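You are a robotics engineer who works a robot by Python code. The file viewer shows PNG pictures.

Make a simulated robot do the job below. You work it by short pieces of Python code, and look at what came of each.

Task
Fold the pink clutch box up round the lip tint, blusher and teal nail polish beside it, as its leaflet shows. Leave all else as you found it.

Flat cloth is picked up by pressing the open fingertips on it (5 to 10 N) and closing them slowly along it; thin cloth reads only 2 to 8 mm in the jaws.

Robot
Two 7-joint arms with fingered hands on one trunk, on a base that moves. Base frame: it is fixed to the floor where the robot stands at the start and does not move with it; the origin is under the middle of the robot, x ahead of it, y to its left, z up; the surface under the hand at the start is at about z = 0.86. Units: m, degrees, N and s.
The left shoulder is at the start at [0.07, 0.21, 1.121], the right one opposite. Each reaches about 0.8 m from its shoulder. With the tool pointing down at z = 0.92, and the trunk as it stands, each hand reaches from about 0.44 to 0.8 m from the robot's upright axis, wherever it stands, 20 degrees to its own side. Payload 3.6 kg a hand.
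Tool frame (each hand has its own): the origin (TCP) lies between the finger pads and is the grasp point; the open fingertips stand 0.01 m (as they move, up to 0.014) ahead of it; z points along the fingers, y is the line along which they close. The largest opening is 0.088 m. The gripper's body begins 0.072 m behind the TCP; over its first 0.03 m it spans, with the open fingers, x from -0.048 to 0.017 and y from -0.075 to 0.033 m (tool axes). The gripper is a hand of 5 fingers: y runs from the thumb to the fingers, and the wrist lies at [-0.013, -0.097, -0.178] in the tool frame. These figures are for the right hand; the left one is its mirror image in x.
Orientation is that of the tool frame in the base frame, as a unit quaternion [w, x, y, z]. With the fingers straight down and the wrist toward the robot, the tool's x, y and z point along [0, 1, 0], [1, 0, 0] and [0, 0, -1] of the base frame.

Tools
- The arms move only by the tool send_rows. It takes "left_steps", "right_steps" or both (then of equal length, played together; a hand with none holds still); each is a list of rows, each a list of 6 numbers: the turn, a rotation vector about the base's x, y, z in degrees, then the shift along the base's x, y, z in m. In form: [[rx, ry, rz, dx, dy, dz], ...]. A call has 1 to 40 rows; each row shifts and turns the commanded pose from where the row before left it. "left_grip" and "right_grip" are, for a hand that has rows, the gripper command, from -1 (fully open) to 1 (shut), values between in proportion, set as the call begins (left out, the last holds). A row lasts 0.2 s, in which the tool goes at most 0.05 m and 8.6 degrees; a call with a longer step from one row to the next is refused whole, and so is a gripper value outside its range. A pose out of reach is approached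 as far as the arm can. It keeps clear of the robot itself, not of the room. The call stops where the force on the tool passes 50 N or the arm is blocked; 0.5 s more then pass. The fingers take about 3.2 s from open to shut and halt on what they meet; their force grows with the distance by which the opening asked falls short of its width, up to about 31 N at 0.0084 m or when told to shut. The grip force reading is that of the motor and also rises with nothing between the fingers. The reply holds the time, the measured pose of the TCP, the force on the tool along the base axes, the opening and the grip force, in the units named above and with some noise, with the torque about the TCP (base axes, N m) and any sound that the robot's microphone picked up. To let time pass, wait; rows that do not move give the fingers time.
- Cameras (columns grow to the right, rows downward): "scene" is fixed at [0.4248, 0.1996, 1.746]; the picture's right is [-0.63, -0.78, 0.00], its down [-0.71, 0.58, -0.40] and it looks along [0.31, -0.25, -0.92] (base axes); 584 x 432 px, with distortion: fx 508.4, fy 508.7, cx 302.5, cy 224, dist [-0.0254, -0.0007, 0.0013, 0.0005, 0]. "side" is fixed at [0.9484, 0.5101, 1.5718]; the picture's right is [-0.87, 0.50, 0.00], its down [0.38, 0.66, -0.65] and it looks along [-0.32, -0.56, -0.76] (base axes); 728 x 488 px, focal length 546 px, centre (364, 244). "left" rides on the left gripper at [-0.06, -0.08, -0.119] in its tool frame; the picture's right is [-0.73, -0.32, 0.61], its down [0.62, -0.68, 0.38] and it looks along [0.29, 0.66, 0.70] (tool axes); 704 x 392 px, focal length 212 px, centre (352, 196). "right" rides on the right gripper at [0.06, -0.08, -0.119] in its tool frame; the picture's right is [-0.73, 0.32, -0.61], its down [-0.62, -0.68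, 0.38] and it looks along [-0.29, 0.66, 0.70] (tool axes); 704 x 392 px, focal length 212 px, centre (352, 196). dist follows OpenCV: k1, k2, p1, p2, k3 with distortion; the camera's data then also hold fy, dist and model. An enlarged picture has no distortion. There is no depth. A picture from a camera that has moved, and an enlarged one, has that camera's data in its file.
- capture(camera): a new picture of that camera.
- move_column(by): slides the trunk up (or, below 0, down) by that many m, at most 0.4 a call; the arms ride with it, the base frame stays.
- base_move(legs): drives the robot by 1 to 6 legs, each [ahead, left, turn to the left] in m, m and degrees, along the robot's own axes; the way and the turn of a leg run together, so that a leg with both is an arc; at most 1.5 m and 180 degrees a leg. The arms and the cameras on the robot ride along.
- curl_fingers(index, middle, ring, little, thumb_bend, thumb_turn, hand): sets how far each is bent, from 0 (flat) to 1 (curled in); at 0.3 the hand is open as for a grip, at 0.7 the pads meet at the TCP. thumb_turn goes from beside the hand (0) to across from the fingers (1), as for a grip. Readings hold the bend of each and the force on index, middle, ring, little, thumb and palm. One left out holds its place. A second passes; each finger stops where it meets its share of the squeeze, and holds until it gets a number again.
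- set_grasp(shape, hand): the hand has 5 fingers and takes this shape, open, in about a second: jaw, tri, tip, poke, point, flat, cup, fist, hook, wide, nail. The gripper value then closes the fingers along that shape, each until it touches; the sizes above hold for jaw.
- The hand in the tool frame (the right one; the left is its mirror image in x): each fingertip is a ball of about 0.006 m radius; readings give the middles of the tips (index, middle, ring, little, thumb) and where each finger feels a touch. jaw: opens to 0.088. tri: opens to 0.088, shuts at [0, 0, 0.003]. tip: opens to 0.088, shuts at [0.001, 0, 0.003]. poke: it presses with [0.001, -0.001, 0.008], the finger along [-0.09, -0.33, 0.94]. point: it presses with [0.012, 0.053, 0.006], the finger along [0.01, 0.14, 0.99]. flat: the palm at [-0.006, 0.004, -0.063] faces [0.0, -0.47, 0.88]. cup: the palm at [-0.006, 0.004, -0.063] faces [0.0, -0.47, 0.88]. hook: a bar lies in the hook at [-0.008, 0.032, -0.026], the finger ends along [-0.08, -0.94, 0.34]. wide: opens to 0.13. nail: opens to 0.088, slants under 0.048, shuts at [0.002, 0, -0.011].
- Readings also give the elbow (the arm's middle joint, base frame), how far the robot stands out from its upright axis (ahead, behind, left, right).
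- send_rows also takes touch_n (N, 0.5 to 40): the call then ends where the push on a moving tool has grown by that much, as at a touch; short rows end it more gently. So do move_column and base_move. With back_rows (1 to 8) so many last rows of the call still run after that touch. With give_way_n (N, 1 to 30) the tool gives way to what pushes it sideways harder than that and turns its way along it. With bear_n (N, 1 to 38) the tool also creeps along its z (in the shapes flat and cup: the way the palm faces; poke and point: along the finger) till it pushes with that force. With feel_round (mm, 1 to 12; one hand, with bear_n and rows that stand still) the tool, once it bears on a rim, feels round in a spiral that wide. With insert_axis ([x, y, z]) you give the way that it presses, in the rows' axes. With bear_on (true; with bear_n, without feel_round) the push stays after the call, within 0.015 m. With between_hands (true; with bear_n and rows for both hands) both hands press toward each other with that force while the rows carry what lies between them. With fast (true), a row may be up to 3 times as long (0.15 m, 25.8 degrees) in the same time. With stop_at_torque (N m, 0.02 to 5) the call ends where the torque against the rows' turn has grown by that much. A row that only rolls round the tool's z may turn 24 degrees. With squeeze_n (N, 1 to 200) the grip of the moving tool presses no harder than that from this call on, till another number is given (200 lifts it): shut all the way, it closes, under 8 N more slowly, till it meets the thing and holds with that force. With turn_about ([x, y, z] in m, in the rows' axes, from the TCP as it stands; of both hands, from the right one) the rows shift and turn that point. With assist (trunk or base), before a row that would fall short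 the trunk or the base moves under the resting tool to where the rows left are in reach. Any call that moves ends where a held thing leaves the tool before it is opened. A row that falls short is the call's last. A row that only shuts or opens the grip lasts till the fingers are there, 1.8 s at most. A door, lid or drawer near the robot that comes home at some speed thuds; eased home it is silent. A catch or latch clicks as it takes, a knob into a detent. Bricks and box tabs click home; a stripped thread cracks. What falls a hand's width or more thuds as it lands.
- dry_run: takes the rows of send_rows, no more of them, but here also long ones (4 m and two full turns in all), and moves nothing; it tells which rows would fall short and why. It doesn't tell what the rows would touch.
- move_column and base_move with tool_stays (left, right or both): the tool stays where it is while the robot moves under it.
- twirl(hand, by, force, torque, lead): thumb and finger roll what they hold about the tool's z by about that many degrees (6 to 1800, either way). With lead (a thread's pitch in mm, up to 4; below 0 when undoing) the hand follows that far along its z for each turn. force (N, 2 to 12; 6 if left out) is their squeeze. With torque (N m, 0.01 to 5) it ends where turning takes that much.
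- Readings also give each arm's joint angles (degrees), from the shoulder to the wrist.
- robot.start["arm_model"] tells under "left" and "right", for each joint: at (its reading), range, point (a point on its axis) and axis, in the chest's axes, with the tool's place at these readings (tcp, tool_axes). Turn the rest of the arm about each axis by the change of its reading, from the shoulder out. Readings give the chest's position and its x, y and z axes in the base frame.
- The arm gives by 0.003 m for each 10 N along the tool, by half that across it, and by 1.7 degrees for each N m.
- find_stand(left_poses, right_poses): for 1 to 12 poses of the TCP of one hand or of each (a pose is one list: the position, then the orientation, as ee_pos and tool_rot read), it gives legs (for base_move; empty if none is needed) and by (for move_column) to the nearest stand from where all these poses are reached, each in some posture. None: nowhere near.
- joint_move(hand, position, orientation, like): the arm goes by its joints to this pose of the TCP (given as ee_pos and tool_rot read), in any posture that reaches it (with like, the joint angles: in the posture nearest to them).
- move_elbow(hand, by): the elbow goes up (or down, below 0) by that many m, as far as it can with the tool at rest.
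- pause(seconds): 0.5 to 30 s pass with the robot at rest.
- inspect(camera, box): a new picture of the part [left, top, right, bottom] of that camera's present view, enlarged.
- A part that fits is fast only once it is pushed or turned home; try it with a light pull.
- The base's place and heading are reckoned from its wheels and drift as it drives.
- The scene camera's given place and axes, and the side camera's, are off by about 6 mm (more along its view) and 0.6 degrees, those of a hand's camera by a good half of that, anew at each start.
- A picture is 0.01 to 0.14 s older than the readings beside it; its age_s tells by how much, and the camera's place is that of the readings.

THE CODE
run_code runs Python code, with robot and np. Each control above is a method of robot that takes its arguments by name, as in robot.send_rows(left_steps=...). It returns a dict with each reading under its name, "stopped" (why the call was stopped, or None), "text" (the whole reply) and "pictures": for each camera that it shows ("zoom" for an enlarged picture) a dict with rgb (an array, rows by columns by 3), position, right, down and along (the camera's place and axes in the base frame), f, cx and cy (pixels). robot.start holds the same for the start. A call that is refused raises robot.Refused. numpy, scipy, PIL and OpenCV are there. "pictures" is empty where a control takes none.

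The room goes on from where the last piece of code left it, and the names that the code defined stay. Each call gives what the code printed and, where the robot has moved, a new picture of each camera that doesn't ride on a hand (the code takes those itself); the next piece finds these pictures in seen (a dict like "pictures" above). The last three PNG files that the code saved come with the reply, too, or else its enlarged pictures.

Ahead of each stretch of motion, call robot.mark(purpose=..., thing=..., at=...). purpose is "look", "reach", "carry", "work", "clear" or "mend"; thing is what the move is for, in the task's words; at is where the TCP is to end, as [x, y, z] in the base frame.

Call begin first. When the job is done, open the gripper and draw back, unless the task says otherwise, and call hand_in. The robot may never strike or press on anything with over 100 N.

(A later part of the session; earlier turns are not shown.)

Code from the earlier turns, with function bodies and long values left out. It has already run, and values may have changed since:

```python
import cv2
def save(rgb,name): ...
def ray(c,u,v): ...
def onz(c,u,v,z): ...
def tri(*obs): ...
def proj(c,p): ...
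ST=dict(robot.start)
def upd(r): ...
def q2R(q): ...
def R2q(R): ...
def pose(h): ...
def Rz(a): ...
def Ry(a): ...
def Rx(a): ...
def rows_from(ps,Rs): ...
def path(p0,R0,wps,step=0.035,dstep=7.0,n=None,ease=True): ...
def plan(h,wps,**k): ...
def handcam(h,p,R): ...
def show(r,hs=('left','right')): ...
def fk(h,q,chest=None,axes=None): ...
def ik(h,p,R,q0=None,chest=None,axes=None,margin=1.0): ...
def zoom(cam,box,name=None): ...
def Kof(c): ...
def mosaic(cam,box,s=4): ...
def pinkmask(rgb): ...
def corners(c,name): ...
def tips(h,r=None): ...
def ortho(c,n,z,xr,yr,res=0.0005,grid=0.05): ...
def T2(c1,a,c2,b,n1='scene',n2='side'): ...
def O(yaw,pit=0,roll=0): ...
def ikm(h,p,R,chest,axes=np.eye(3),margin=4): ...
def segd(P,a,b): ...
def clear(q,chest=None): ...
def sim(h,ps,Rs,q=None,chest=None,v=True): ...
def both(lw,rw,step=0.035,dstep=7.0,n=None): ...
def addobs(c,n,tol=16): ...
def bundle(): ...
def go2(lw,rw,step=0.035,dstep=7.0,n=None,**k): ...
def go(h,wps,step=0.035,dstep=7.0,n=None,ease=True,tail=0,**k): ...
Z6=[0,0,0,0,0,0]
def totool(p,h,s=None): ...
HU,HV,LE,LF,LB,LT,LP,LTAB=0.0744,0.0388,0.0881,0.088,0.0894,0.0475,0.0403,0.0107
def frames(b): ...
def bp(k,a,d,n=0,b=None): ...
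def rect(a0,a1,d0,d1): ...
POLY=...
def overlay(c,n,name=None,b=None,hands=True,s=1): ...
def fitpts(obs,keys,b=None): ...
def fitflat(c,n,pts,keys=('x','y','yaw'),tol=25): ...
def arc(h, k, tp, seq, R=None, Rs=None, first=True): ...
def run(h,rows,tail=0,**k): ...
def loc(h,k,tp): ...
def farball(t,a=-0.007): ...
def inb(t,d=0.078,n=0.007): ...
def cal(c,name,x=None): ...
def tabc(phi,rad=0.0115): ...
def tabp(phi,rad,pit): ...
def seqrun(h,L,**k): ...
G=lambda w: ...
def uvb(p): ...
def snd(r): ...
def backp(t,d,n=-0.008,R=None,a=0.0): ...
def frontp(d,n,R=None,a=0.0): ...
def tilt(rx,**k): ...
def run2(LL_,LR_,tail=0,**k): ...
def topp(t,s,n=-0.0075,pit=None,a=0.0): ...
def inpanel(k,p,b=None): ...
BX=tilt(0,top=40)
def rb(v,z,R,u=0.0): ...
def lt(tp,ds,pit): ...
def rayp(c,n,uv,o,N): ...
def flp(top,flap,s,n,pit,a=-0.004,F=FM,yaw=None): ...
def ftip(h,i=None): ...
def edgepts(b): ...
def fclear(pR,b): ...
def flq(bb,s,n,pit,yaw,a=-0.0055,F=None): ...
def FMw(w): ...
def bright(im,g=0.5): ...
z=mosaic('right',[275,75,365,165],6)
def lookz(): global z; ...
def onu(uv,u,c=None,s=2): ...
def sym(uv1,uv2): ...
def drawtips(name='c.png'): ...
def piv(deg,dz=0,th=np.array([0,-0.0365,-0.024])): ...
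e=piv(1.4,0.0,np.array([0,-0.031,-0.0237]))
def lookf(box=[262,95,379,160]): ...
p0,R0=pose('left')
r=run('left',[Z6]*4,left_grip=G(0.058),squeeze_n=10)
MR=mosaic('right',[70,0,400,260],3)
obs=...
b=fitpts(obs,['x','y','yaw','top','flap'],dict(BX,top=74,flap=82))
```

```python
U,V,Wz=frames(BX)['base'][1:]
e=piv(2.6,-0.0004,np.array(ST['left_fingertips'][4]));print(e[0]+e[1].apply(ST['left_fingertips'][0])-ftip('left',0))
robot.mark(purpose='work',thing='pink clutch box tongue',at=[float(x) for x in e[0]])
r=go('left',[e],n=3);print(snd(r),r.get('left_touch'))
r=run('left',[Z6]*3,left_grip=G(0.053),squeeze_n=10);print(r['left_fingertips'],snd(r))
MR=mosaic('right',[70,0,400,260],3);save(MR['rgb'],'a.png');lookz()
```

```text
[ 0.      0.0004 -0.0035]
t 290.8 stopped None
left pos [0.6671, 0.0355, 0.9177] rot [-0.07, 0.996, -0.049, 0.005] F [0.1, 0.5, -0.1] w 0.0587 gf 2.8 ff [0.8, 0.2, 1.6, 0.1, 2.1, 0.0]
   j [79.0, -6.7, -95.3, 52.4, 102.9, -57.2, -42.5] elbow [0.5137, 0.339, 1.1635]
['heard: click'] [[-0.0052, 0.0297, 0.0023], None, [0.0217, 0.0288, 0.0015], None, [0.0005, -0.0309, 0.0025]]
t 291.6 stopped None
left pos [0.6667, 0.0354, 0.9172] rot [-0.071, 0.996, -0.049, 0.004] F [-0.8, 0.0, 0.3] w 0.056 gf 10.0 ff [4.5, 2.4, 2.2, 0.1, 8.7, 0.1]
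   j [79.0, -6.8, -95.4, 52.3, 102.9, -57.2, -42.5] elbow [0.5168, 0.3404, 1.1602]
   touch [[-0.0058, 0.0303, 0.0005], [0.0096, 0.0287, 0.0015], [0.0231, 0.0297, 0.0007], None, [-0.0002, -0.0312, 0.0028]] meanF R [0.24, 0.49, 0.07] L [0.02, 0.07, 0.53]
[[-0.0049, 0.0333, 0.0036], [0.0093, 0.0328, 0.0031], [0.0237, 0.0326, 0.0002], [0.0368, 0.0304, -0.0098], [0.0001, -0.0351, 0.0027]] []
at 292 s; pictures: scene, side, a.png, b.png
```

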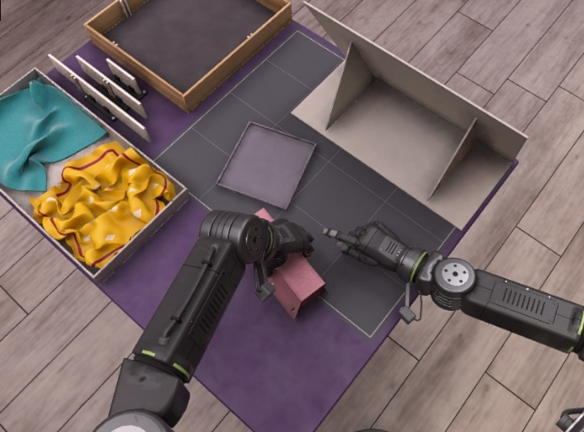

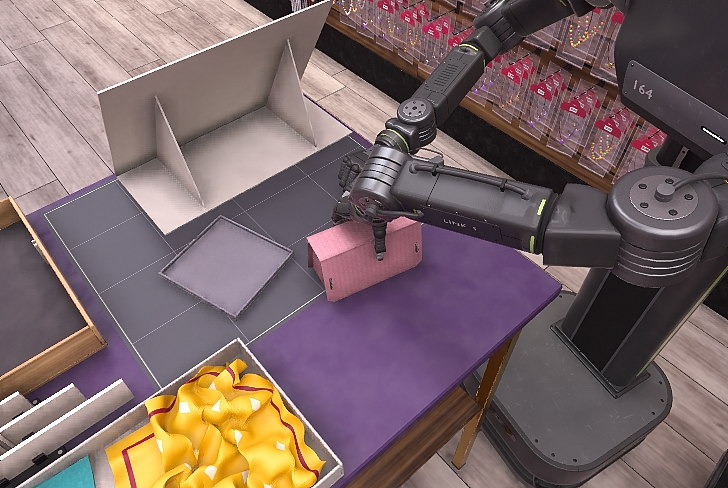

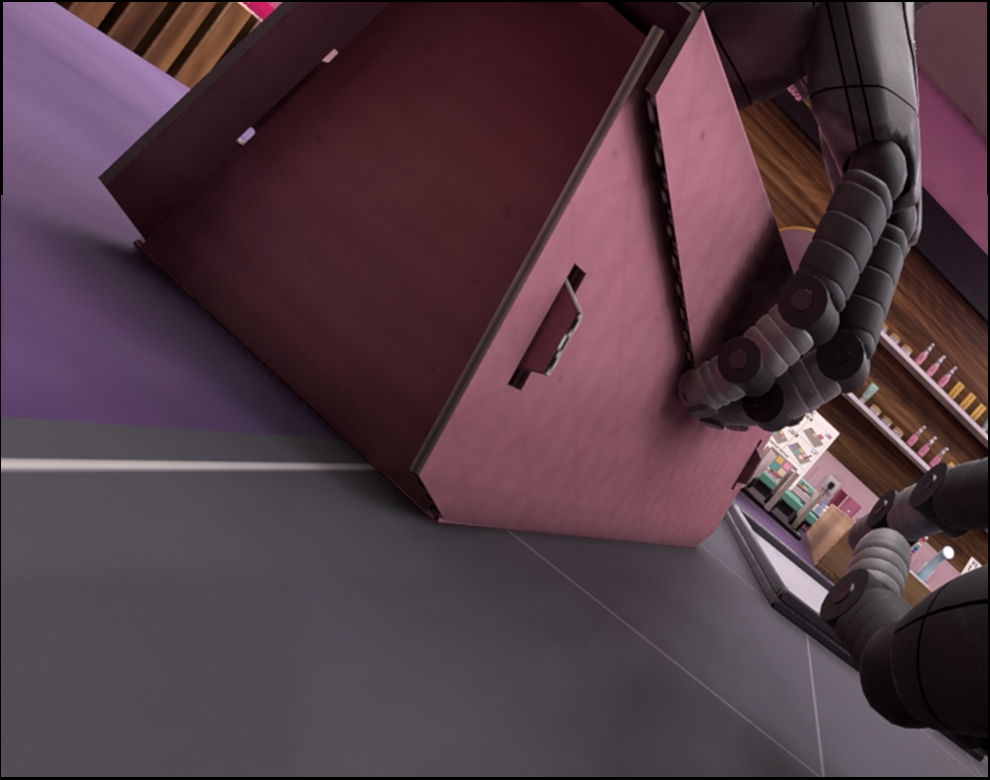

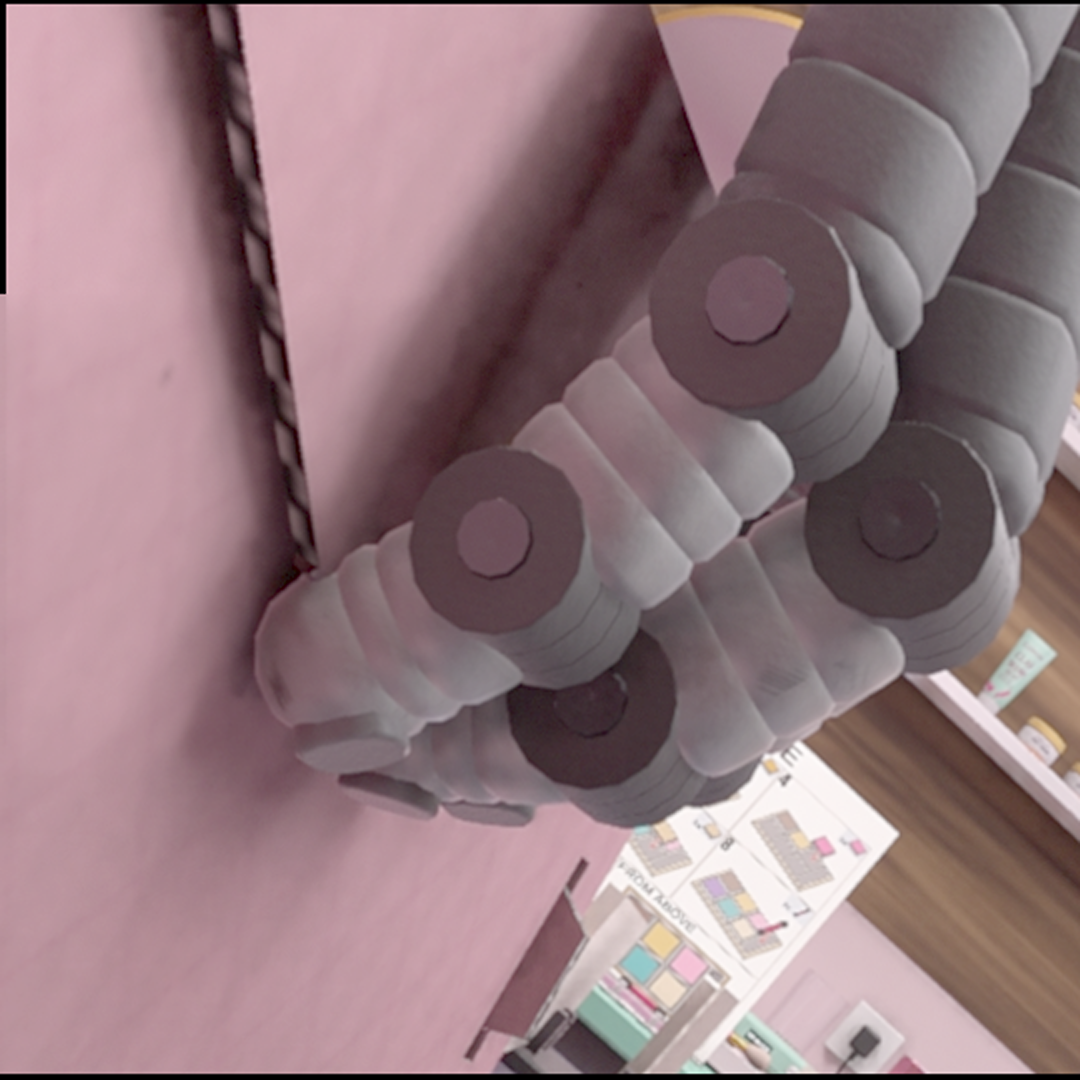

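```python
p0,R0=pose('left')
robot.mark(purpose='clear',thing='pink clutch box',at=[float(x) for x in p0])
r=run('left',[Z6],left_grip=-1);print(r['left_fingertips'],snd(r))
MR=mosaic('right',[70,0,400,260],3);save(MR['rgb'],'a.png');lookz()
```

```text
t 293.2 stopped None
left pos [0.6668, 0.0355, 0.9174] rot [-0.071, 0.996, -0.049, 0.004] F [-0.8, 0.3, 1.0] w 0.0857 gf 0.2 ff [0.1, 0.1, 0.1, 0.0, 0.0, 0.0]
   j [79.0, -6.8, -95.3, 52.3, 103.0, -57.3, -42.5] elbow [0.5168, 0.3404, 1.1602]
   touch None meanF R [0.22, -0.04, 0.12] L [-0.08, 0.09, -0.23]
[[-0.0043, 0.0497, 0.0016], [0.0095, 0.0505, 0.0035], [0.0233, 0.0498, -0.0007], [0.0364, 0.0456, -0.015], [0.0003, -0.0511, 0.001]] []
at 293 s; pictures: scene, side, a.png, b.png
```

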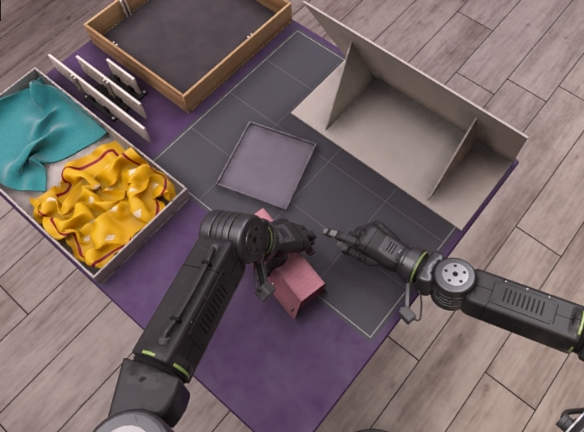

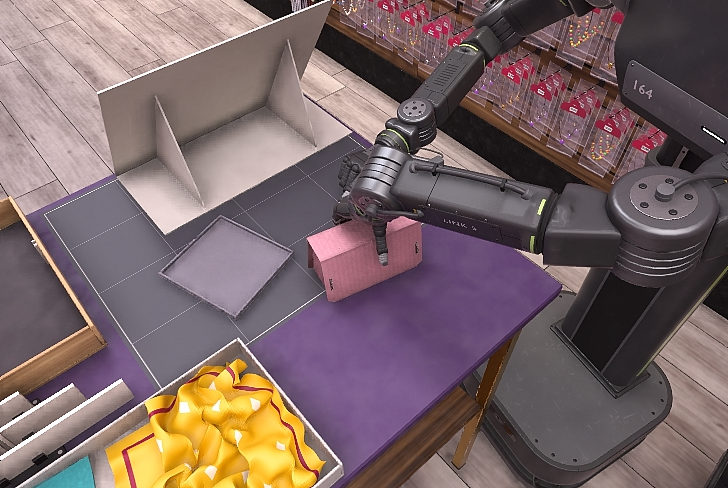

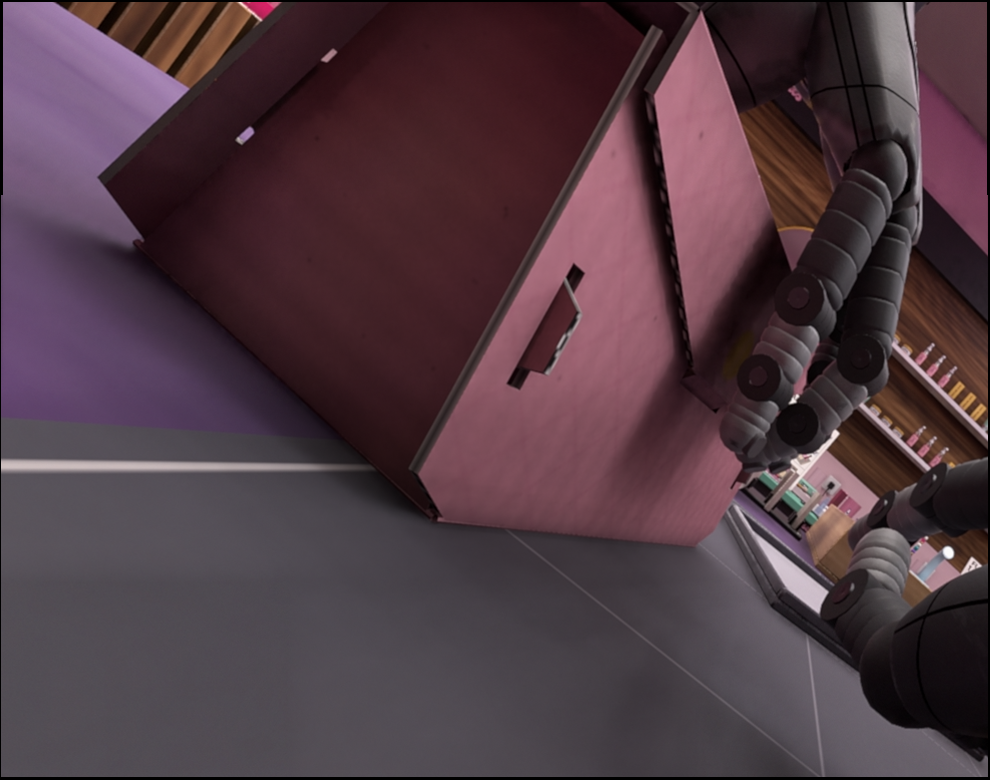

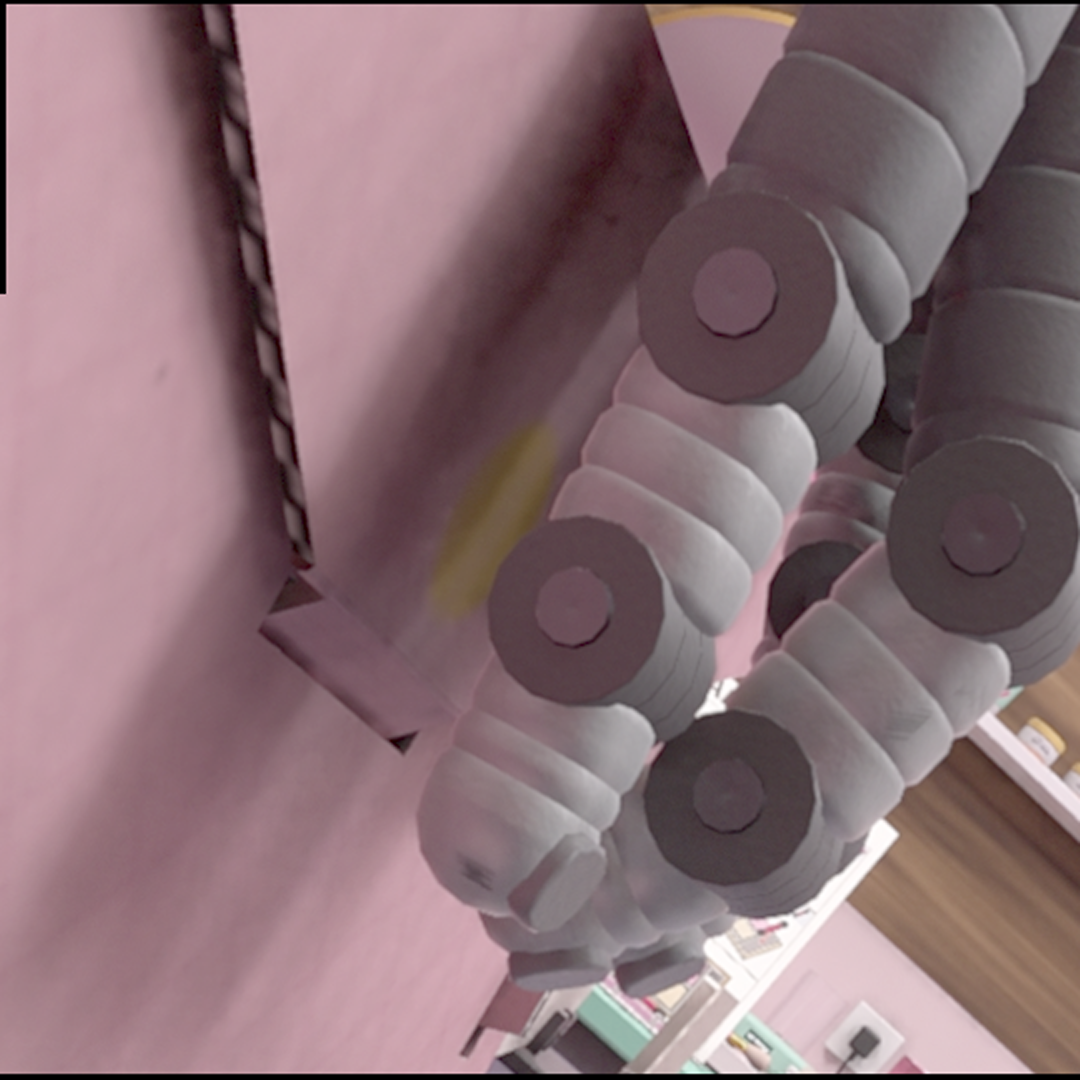

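```python
obs=[(MR,'right',k,uv) for k,uv in [(('back',-.085,.008,0),(102,181)),(('front',-.085,.008,-.001),(418,472)),(('front',-.085,LF,-.001),(663,32)),(('front',.0744,0,-.001),(696,546)),(('flap',-.085,0,0),(693,9)),(('flap',-.085,.0135,0),(650,92))]]+[(z,'right',k,(uv[0]/2,uv[1]/2)) for k,uv in [(('front',-.017,.0479,-.0002),(258,630)),(('front',.017,.0479,-.0002),(405,754)),(('front',-.017,.0518,-.0002),(293,573)),(('flap',-.0223,LP,0),(303,565))]]
b=fitpts(obs,['x','y','yaw','top','flap'],dict(BX,top=74,flap=82));BX.update(b)
print('end',onu((303,565),-.0223),'slot',onu((258,630),-.017),onu((293,573),-.017),'hinge',onu((693,9),-.085,MR,1),'edge',onu((663,32),-.085,MR,1),'tongue',onu((322,597),-.016),onu((270,612),-.016))
lookf()
m=mosaic('left',[150,40,520,392],3);save(m['rgb'],'b.png')
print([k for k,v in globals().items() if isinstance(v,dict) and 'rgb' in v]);import os;print(os.getcwd(),os.listdir('.'))
```

```text
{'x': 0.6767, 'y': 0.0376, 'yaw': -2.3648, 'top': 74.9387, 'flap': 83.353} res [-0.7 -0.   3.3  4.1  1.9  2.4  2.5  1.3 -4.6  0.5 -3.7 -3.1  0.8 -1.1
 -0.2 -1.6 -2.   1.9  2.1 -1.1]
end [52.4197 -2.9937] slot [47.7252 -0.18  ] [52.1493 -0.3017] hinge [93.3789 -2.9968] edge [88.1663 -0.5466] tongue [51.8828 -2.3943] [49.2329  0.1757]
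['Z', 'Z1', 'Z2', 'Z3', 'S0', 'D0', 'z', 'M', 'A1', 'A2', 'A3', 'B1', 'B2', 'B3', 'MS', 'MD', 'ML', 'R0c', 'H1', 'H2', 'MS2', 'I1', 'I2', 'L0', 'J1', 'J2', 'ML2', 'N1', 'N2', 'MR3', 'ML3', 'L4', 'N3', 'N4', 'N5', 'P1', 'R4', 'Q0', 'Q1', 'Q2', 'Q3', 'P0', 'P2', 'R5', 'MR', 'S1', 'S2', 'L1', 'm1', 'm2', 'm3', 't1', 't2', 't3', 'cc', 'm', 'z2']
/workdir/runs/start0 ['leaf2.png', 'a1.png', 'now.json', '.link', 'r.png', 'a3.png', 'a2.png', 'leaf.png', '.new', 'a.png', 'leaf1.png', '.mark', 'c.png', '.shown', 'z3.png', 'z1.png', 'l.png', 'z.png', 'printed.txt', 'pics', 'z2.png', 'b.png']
at 293 s; pictures: a.png, b.png
```

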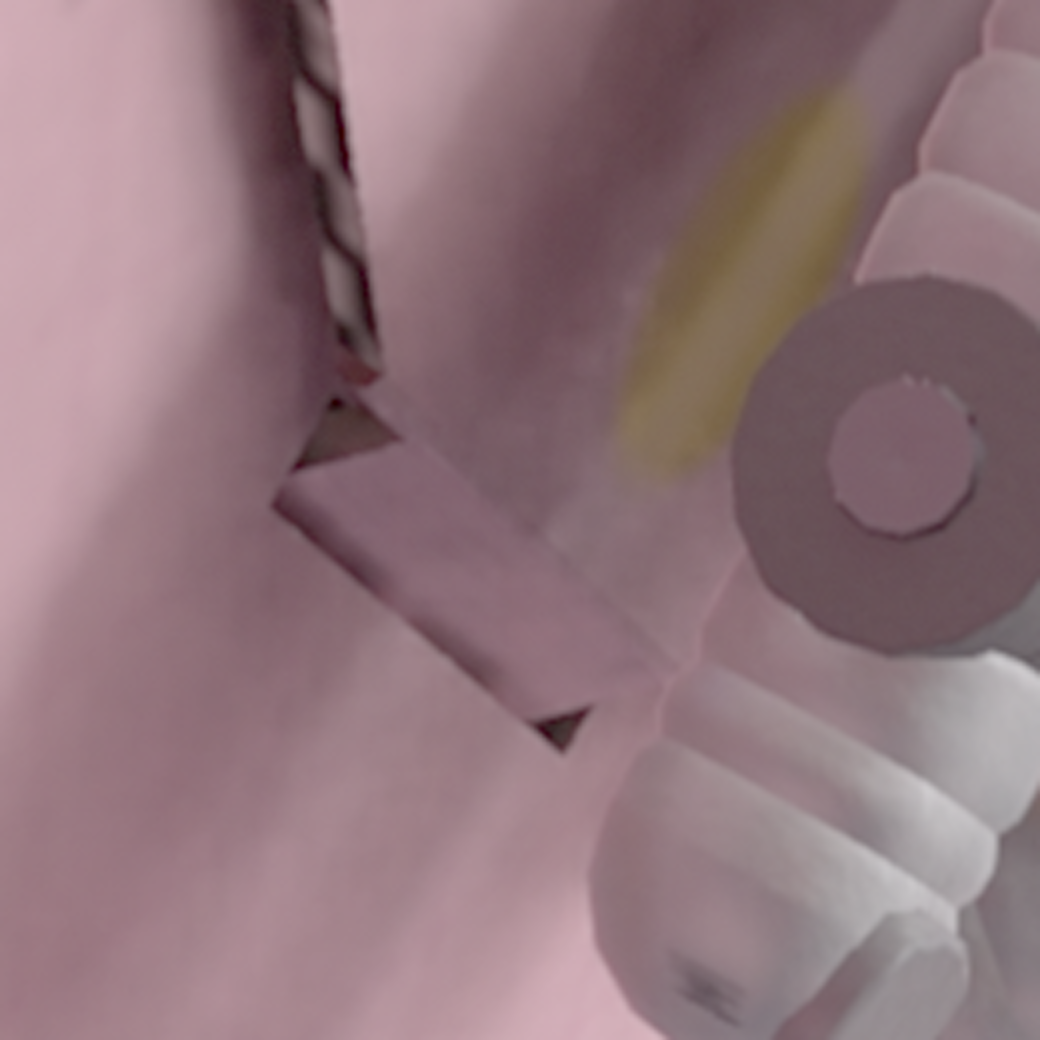

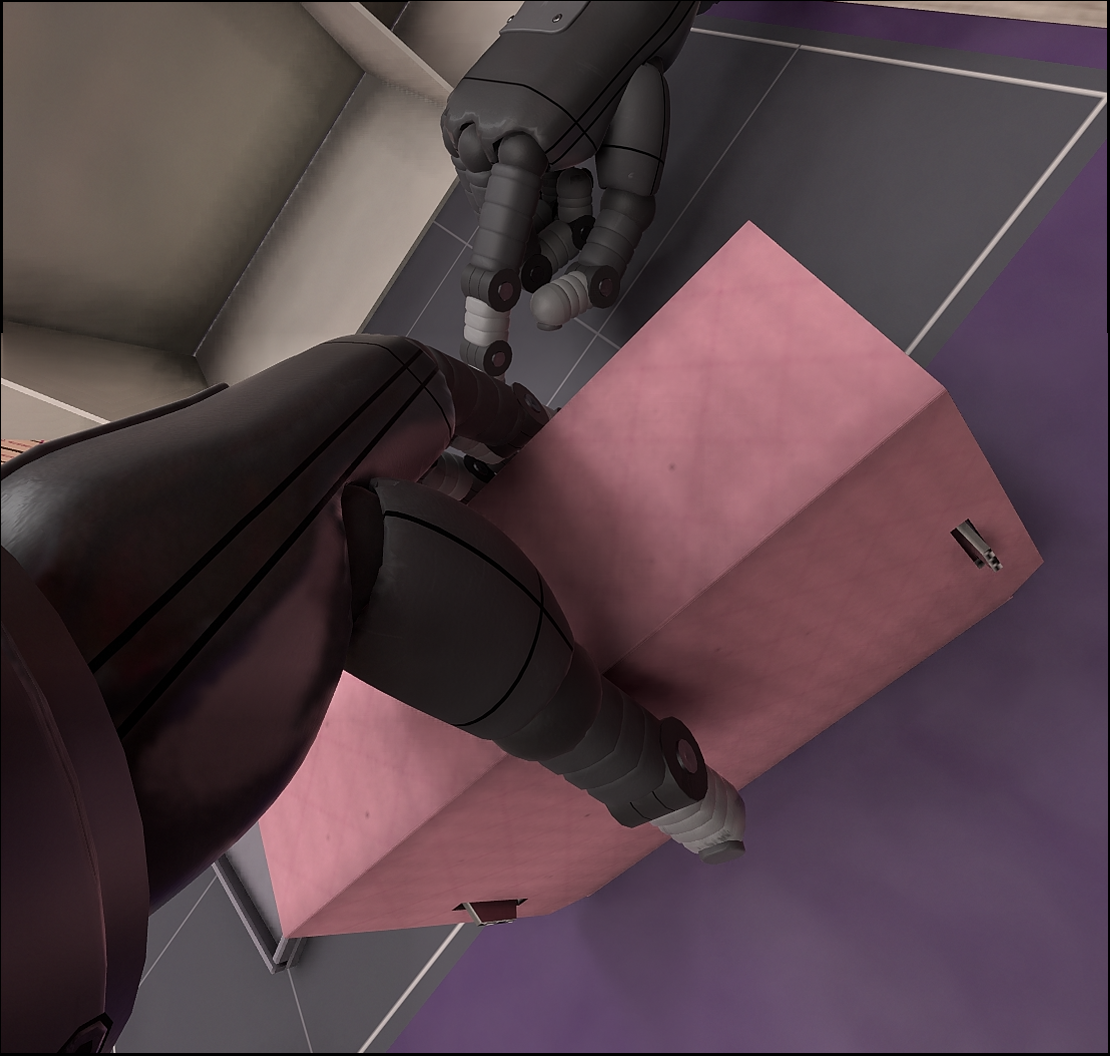

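```python
from PIL import Image
for a,n in(('leaf.png','a.png'),('leaf1.png','b.png'),('leaf2.png','c.png')):
    im=Image.open(a);print(im.size);im.save(n)
```

```text
(1640, 1200)
(1708, 742)
(1640, 540)
at 293 s; pictures: a.png, b.png, c.png
```

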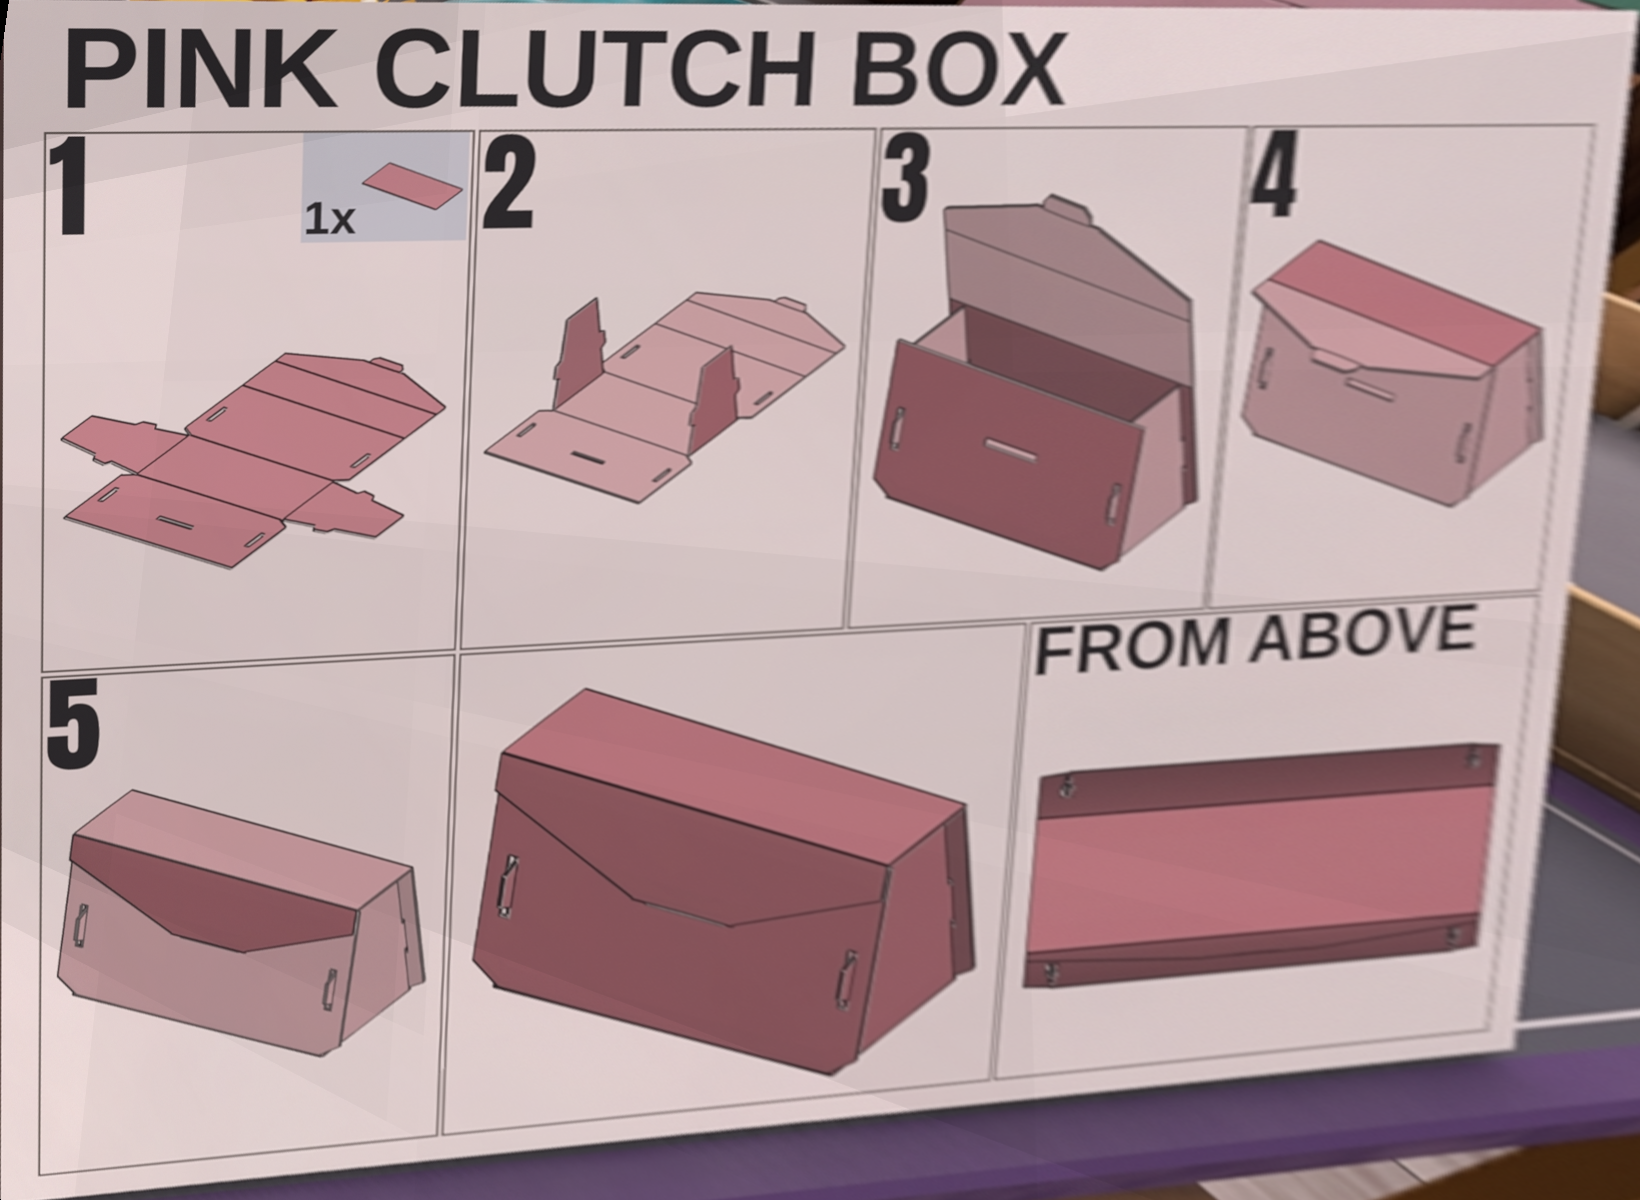

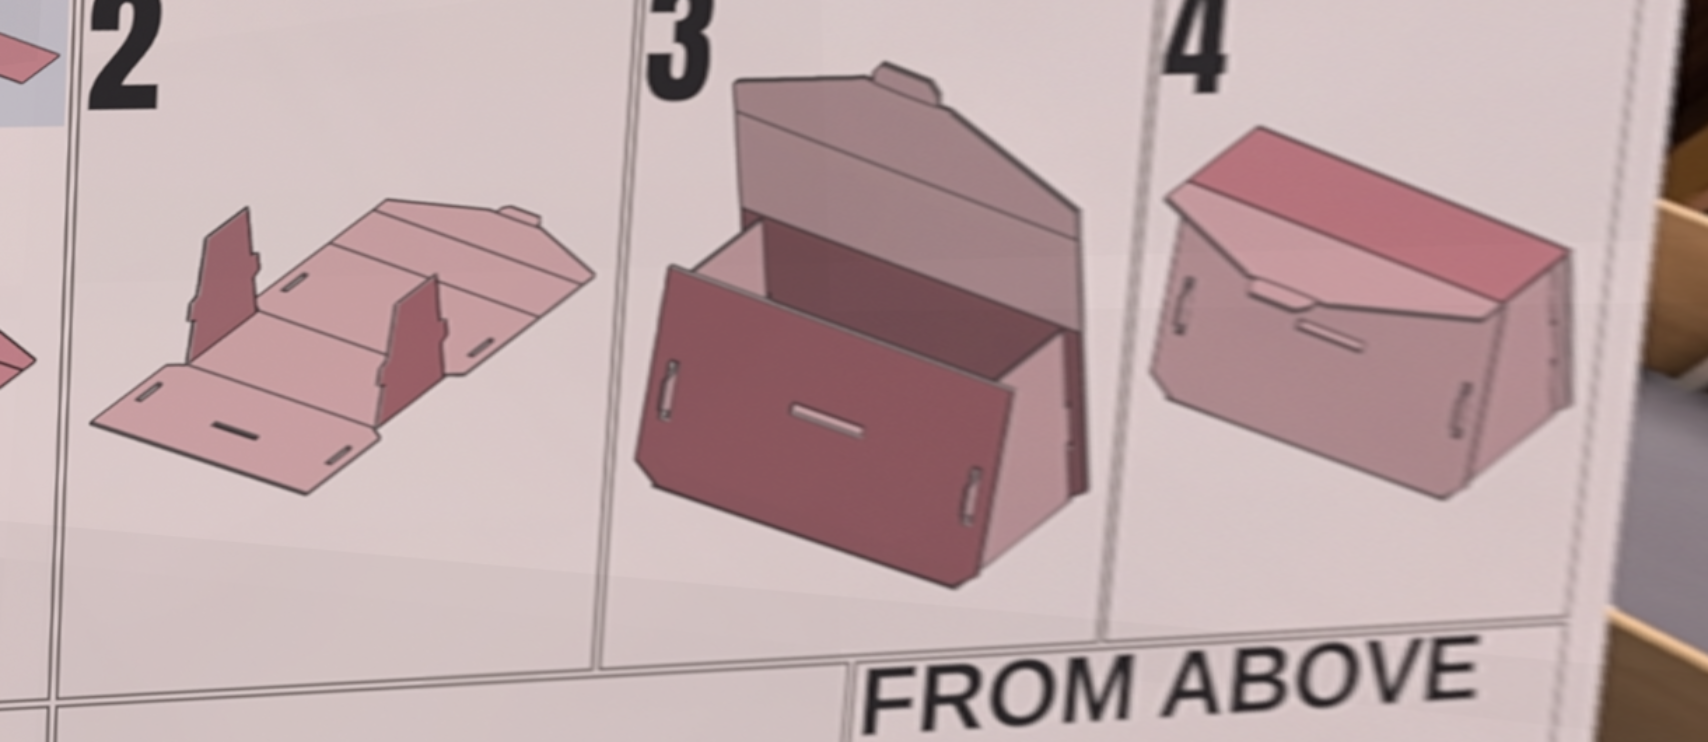

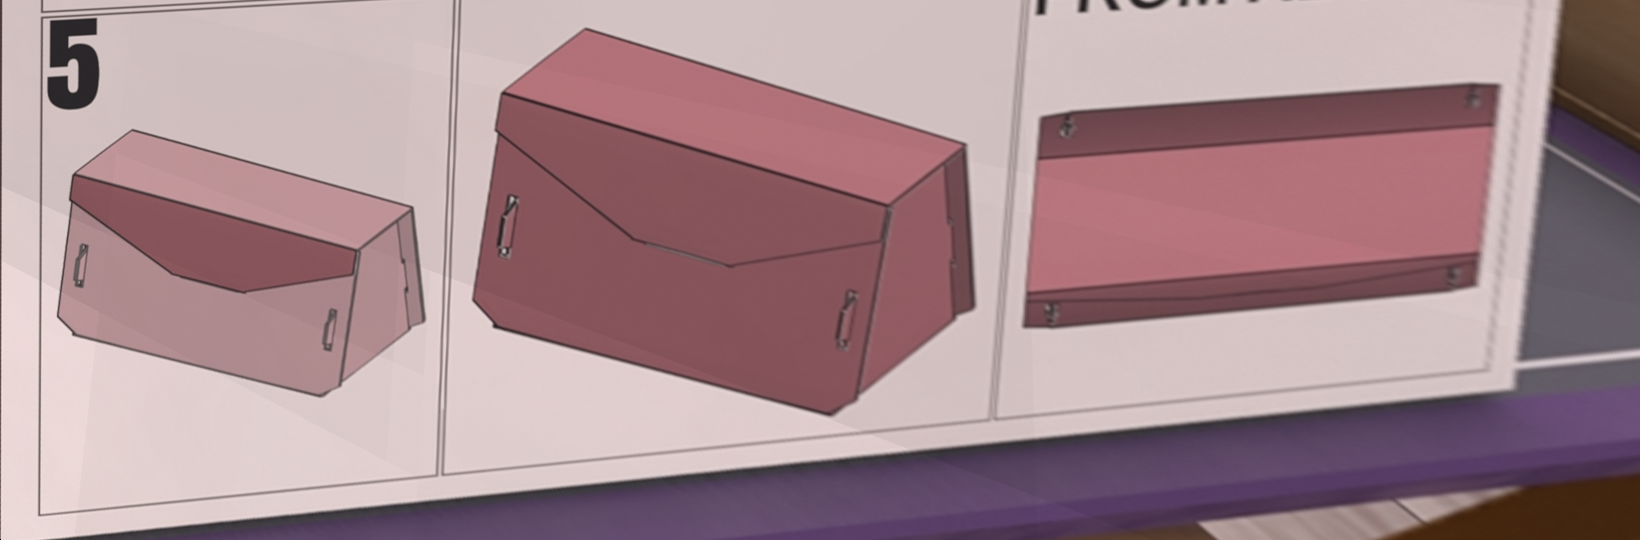

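```python
F=np.array(ST['left_fingertips'][1]);print(uvb(ftip('left',1)))
def lb(v,zz,pit,yaw,u=0.0): R=O(yaw,pit);return bp('base',u,v,zz)-R.apply(F),R
e=lb(-0.017,0.1025,-12,-91)
robot.mark(purpose='work',thing='pink clutch box top',at=[float(x) for x in e[0]-[0,0,0.009]])
r=go('left',[lb(-0.048,0.085,1,-94),lb(-0.038,0.107,-5,-93),lb(-0.021,0.109,-10,-91.5),e],step=0.014,dstep=4)
print(uvb(ftip('left',1)))
r=run('left',[[0,0,0,0,0,-0.002]]*2+[[0,0,0,0,0,-0.001]]*8,touch_n=6);print(snd(r),uvb(ftip('left',1)))
MR=mosaic('right',[70,0,400,260],3);save(MR['rgb'],'a.png');lookz()
```

```text
[-0.0032 -0.0525  0.0461]
t 295.5 stopped None
left pos [0.6657, 0.0713, 0.9547] rot [0.104, 0.995, -0.005, 0.001] F [-0.4, 0.9, 0.7] w 0.0859 gf 0.1 ff [0.0, 0.1, 0.0, 0.1, 0.0, 0.0]
   j [74.4, 12.8, -87.0, 74.4, 106.3, -44.5, -42.9] elbow [0.5164, 0.4466, 1.1416]
[-0.0013 -0.0166  0.1011]
t 297.9 stopped stopped in row 10 (left hand): the force on the tool changed by as much as was asked; the commanded pose now lies on the row's line, as far along as the tool got
left pos [0.6661, 0.0708, 0.9491] rot [0.112, 0.994, -0.007, 0.0] F [-1.2, -0.8, 1.3] w 0.0878 gf 0.0 ff [0.1, 1.7, 0.0, 0.1, 0.0, 0.1]
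   j [73.0, 12.7, -86.0, 73.4, 106.8, -44.4, -45.1] elbow [0.5148, 0.4449, 1.1346]
   touch [None, [0.0085, 0.0527, 0.0096], None, None, None] meanF R None L None
[] [-0.0017 -0.0164  0.0966]
at 298 s; pictures: scene, side, a.png, b.png
```

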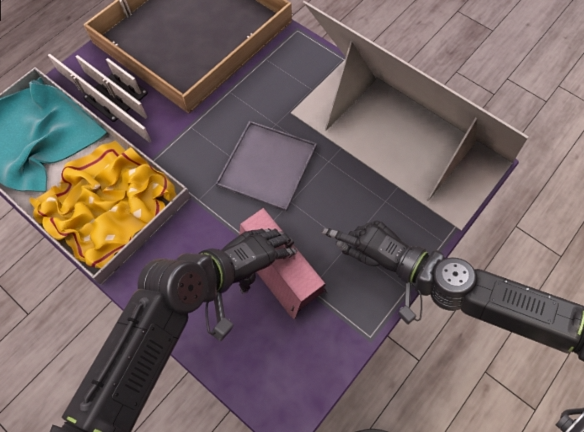

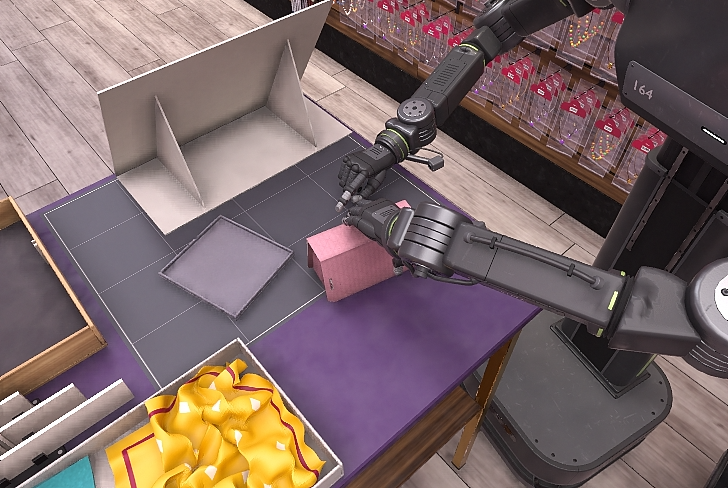

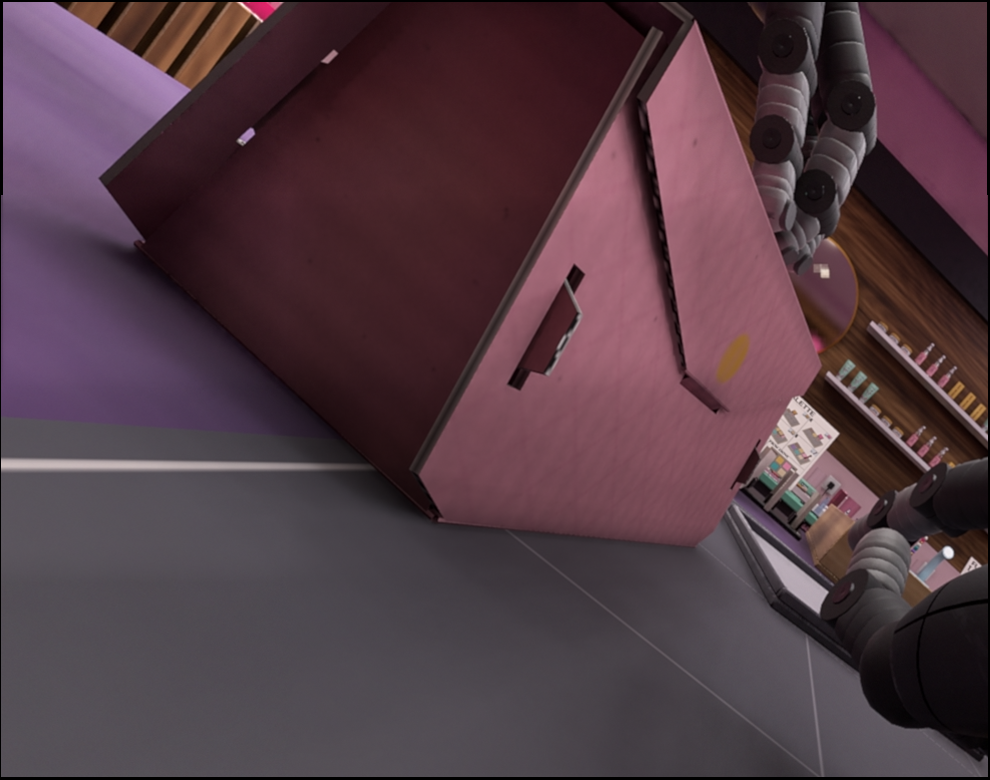

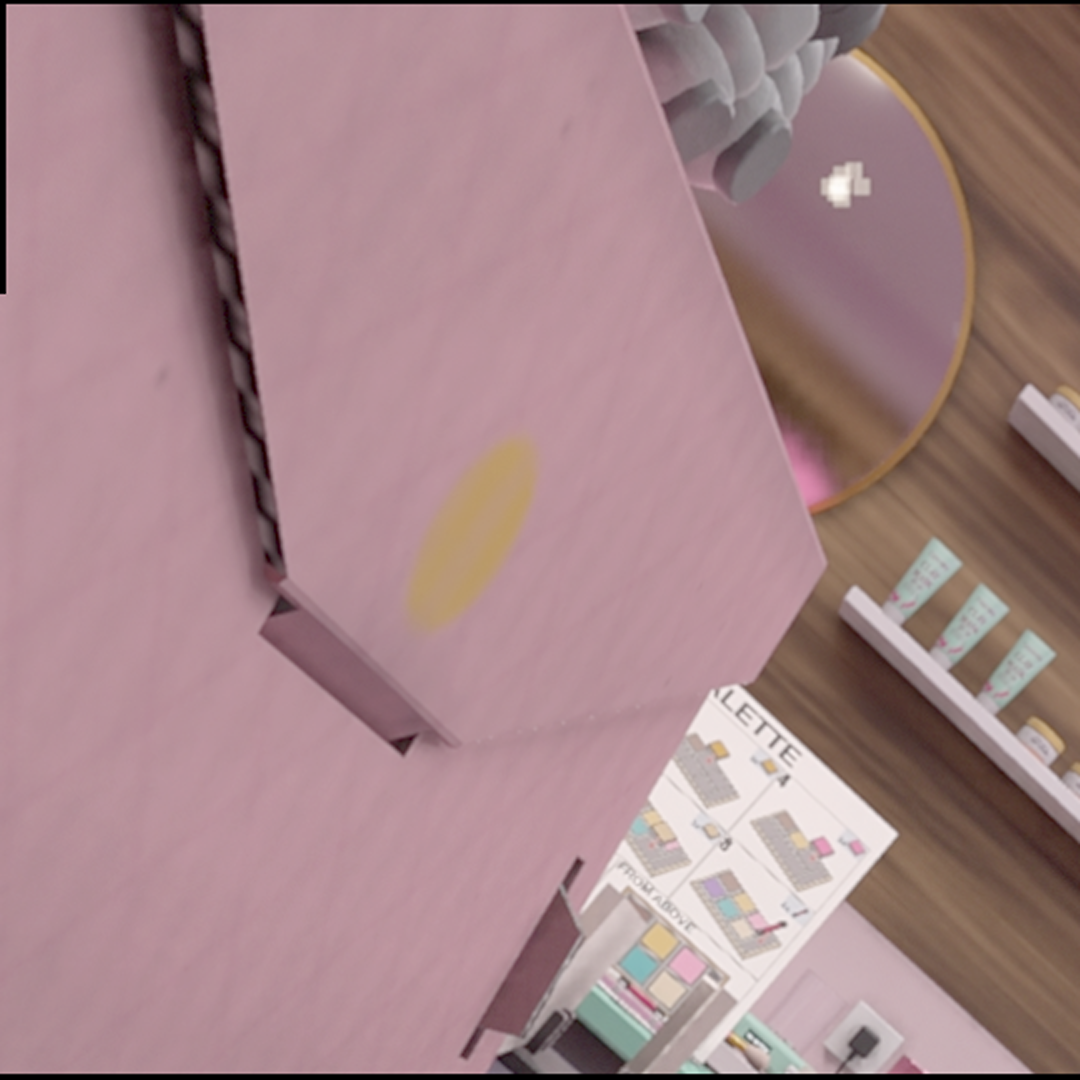

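```python
pl,Rl=pose('left');pr,Rr=pose('right')
lw=[(pl+[0,0.004,0.04],Rl),(np.array([0.63,0.20,1.07]),O(-65,-15))]
rw=[(pr+[-0.02,-0.008,0.035],O(20,-39)),(np.array([0.575,-0.115,0.985]),O(28,-30))]
ps,Rs=path(pr,Rr,rw);sim('right',ps,Rs);ps,Rs=path(pl,Rl,lw);sim('left',ps,Rs)
robot.mark(purpose='clear',thing='pink clutch box',at=[float(x) for x in lw[-1][0]])
r=go2(lw,rw,step=0.03,dstep=6);print(snd(r))
r=upd(robot.set_grasp(shape='jaw',hand='right'));show(r);print(snd(r))
c=robot.capture(camera='right')['pictures']['right'];cc=cal(c,'right')
uv=proj(cc,np.array([bp(k,a,d) for k,pl_ in POLY[:6] for a,d in pl_]));lo=np.maximum(uv.min(0)-15,0).astype(int);hi=(uv.max(0)+15).astype(int)
MR=mosaic('right',[*lo,*hi],5);save(MR['rgb'],'a.png')
MD=mosaic('side',[290,190,440,320],6);save(MD['rgb'],'b.png')
save(np.vstack([np.hstack([robot.start['pictures']['scene']['rgb'],robot.capture(camera='scene')['pictures']['scene']['rgb']])]),'c.png')
```

```text
right maxerr 2.9 clear 0.154 q [-45.  64.  29. 128.  78. -21. -15.] elbow [ 0.151 -0.296  1.117]
left maxerr 0.0 clear None q [ 88.  44. -89. 116.  81. -39.  10.] elbow [0.462 0.599 1.216]
t 301.1 stopped None
left pos [0.6306, 0.2015, 1.0701] rot [0.12, 0.969, 0.216, 0.029] F [-0.5, 0.6, 0.3] w 0.0878 gf 0.1 ff [0.1, 0.0, 0.0, 0.0, 0.1, 0.0]
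   j [91.6, 44.2, -92.0, 115.9, 81.6, -37.9, 11.3] elbow [0.4625, 0.6027, 1.2252]
right pos [0.5746, -0.1154, 0.9846] rot [0.135, 0.498, 0.828, 0.221] F [0.2, 0.3, 0.6] w 0.0 gf 0.1 ff [0.1, 0.0, 0.1, 0.0, 0.0, 0.0]
   j [-10.7, 111.6, -34.0, 129.1, 102.2, 26.8, -17.5] elbow [0.2579, -0.3039, 1.3114]
[]
t 301.9 stopped None
left pos [0.6303, 0.2017, 1.0702] rot [0.12, 0.969, 0.216, 0.029] F [0.0, -0.4, 0.5] w 0.0878 gf 0.0 ff [0.0, 0.0, 0.1, 0.0, 0.0, 0.0]
   j [91.6, 44.2, -92.0, 115.8, 81.7, -38.0, 11.2] elbow [0.4625, 0.6026, 1.2275]
right pos [0.5746, -0.1149, 0.985] rot [0.134, 0.497, 0.828, 0.221] F [-0.2, 0.4, 0.9] w 0.0816 gf 0.1 ff [0.2, 0.1, 0.1, 0.1, 0.0, 0.1]
   j [-10.7, 111.6, -33.9, 129.1, 102.4, 26.7, -17.6] elbow [0.2579, -0.3039, 1.3114]
[]
at 302 s; pictures: scene, side, a.png, b.png, c.png
```

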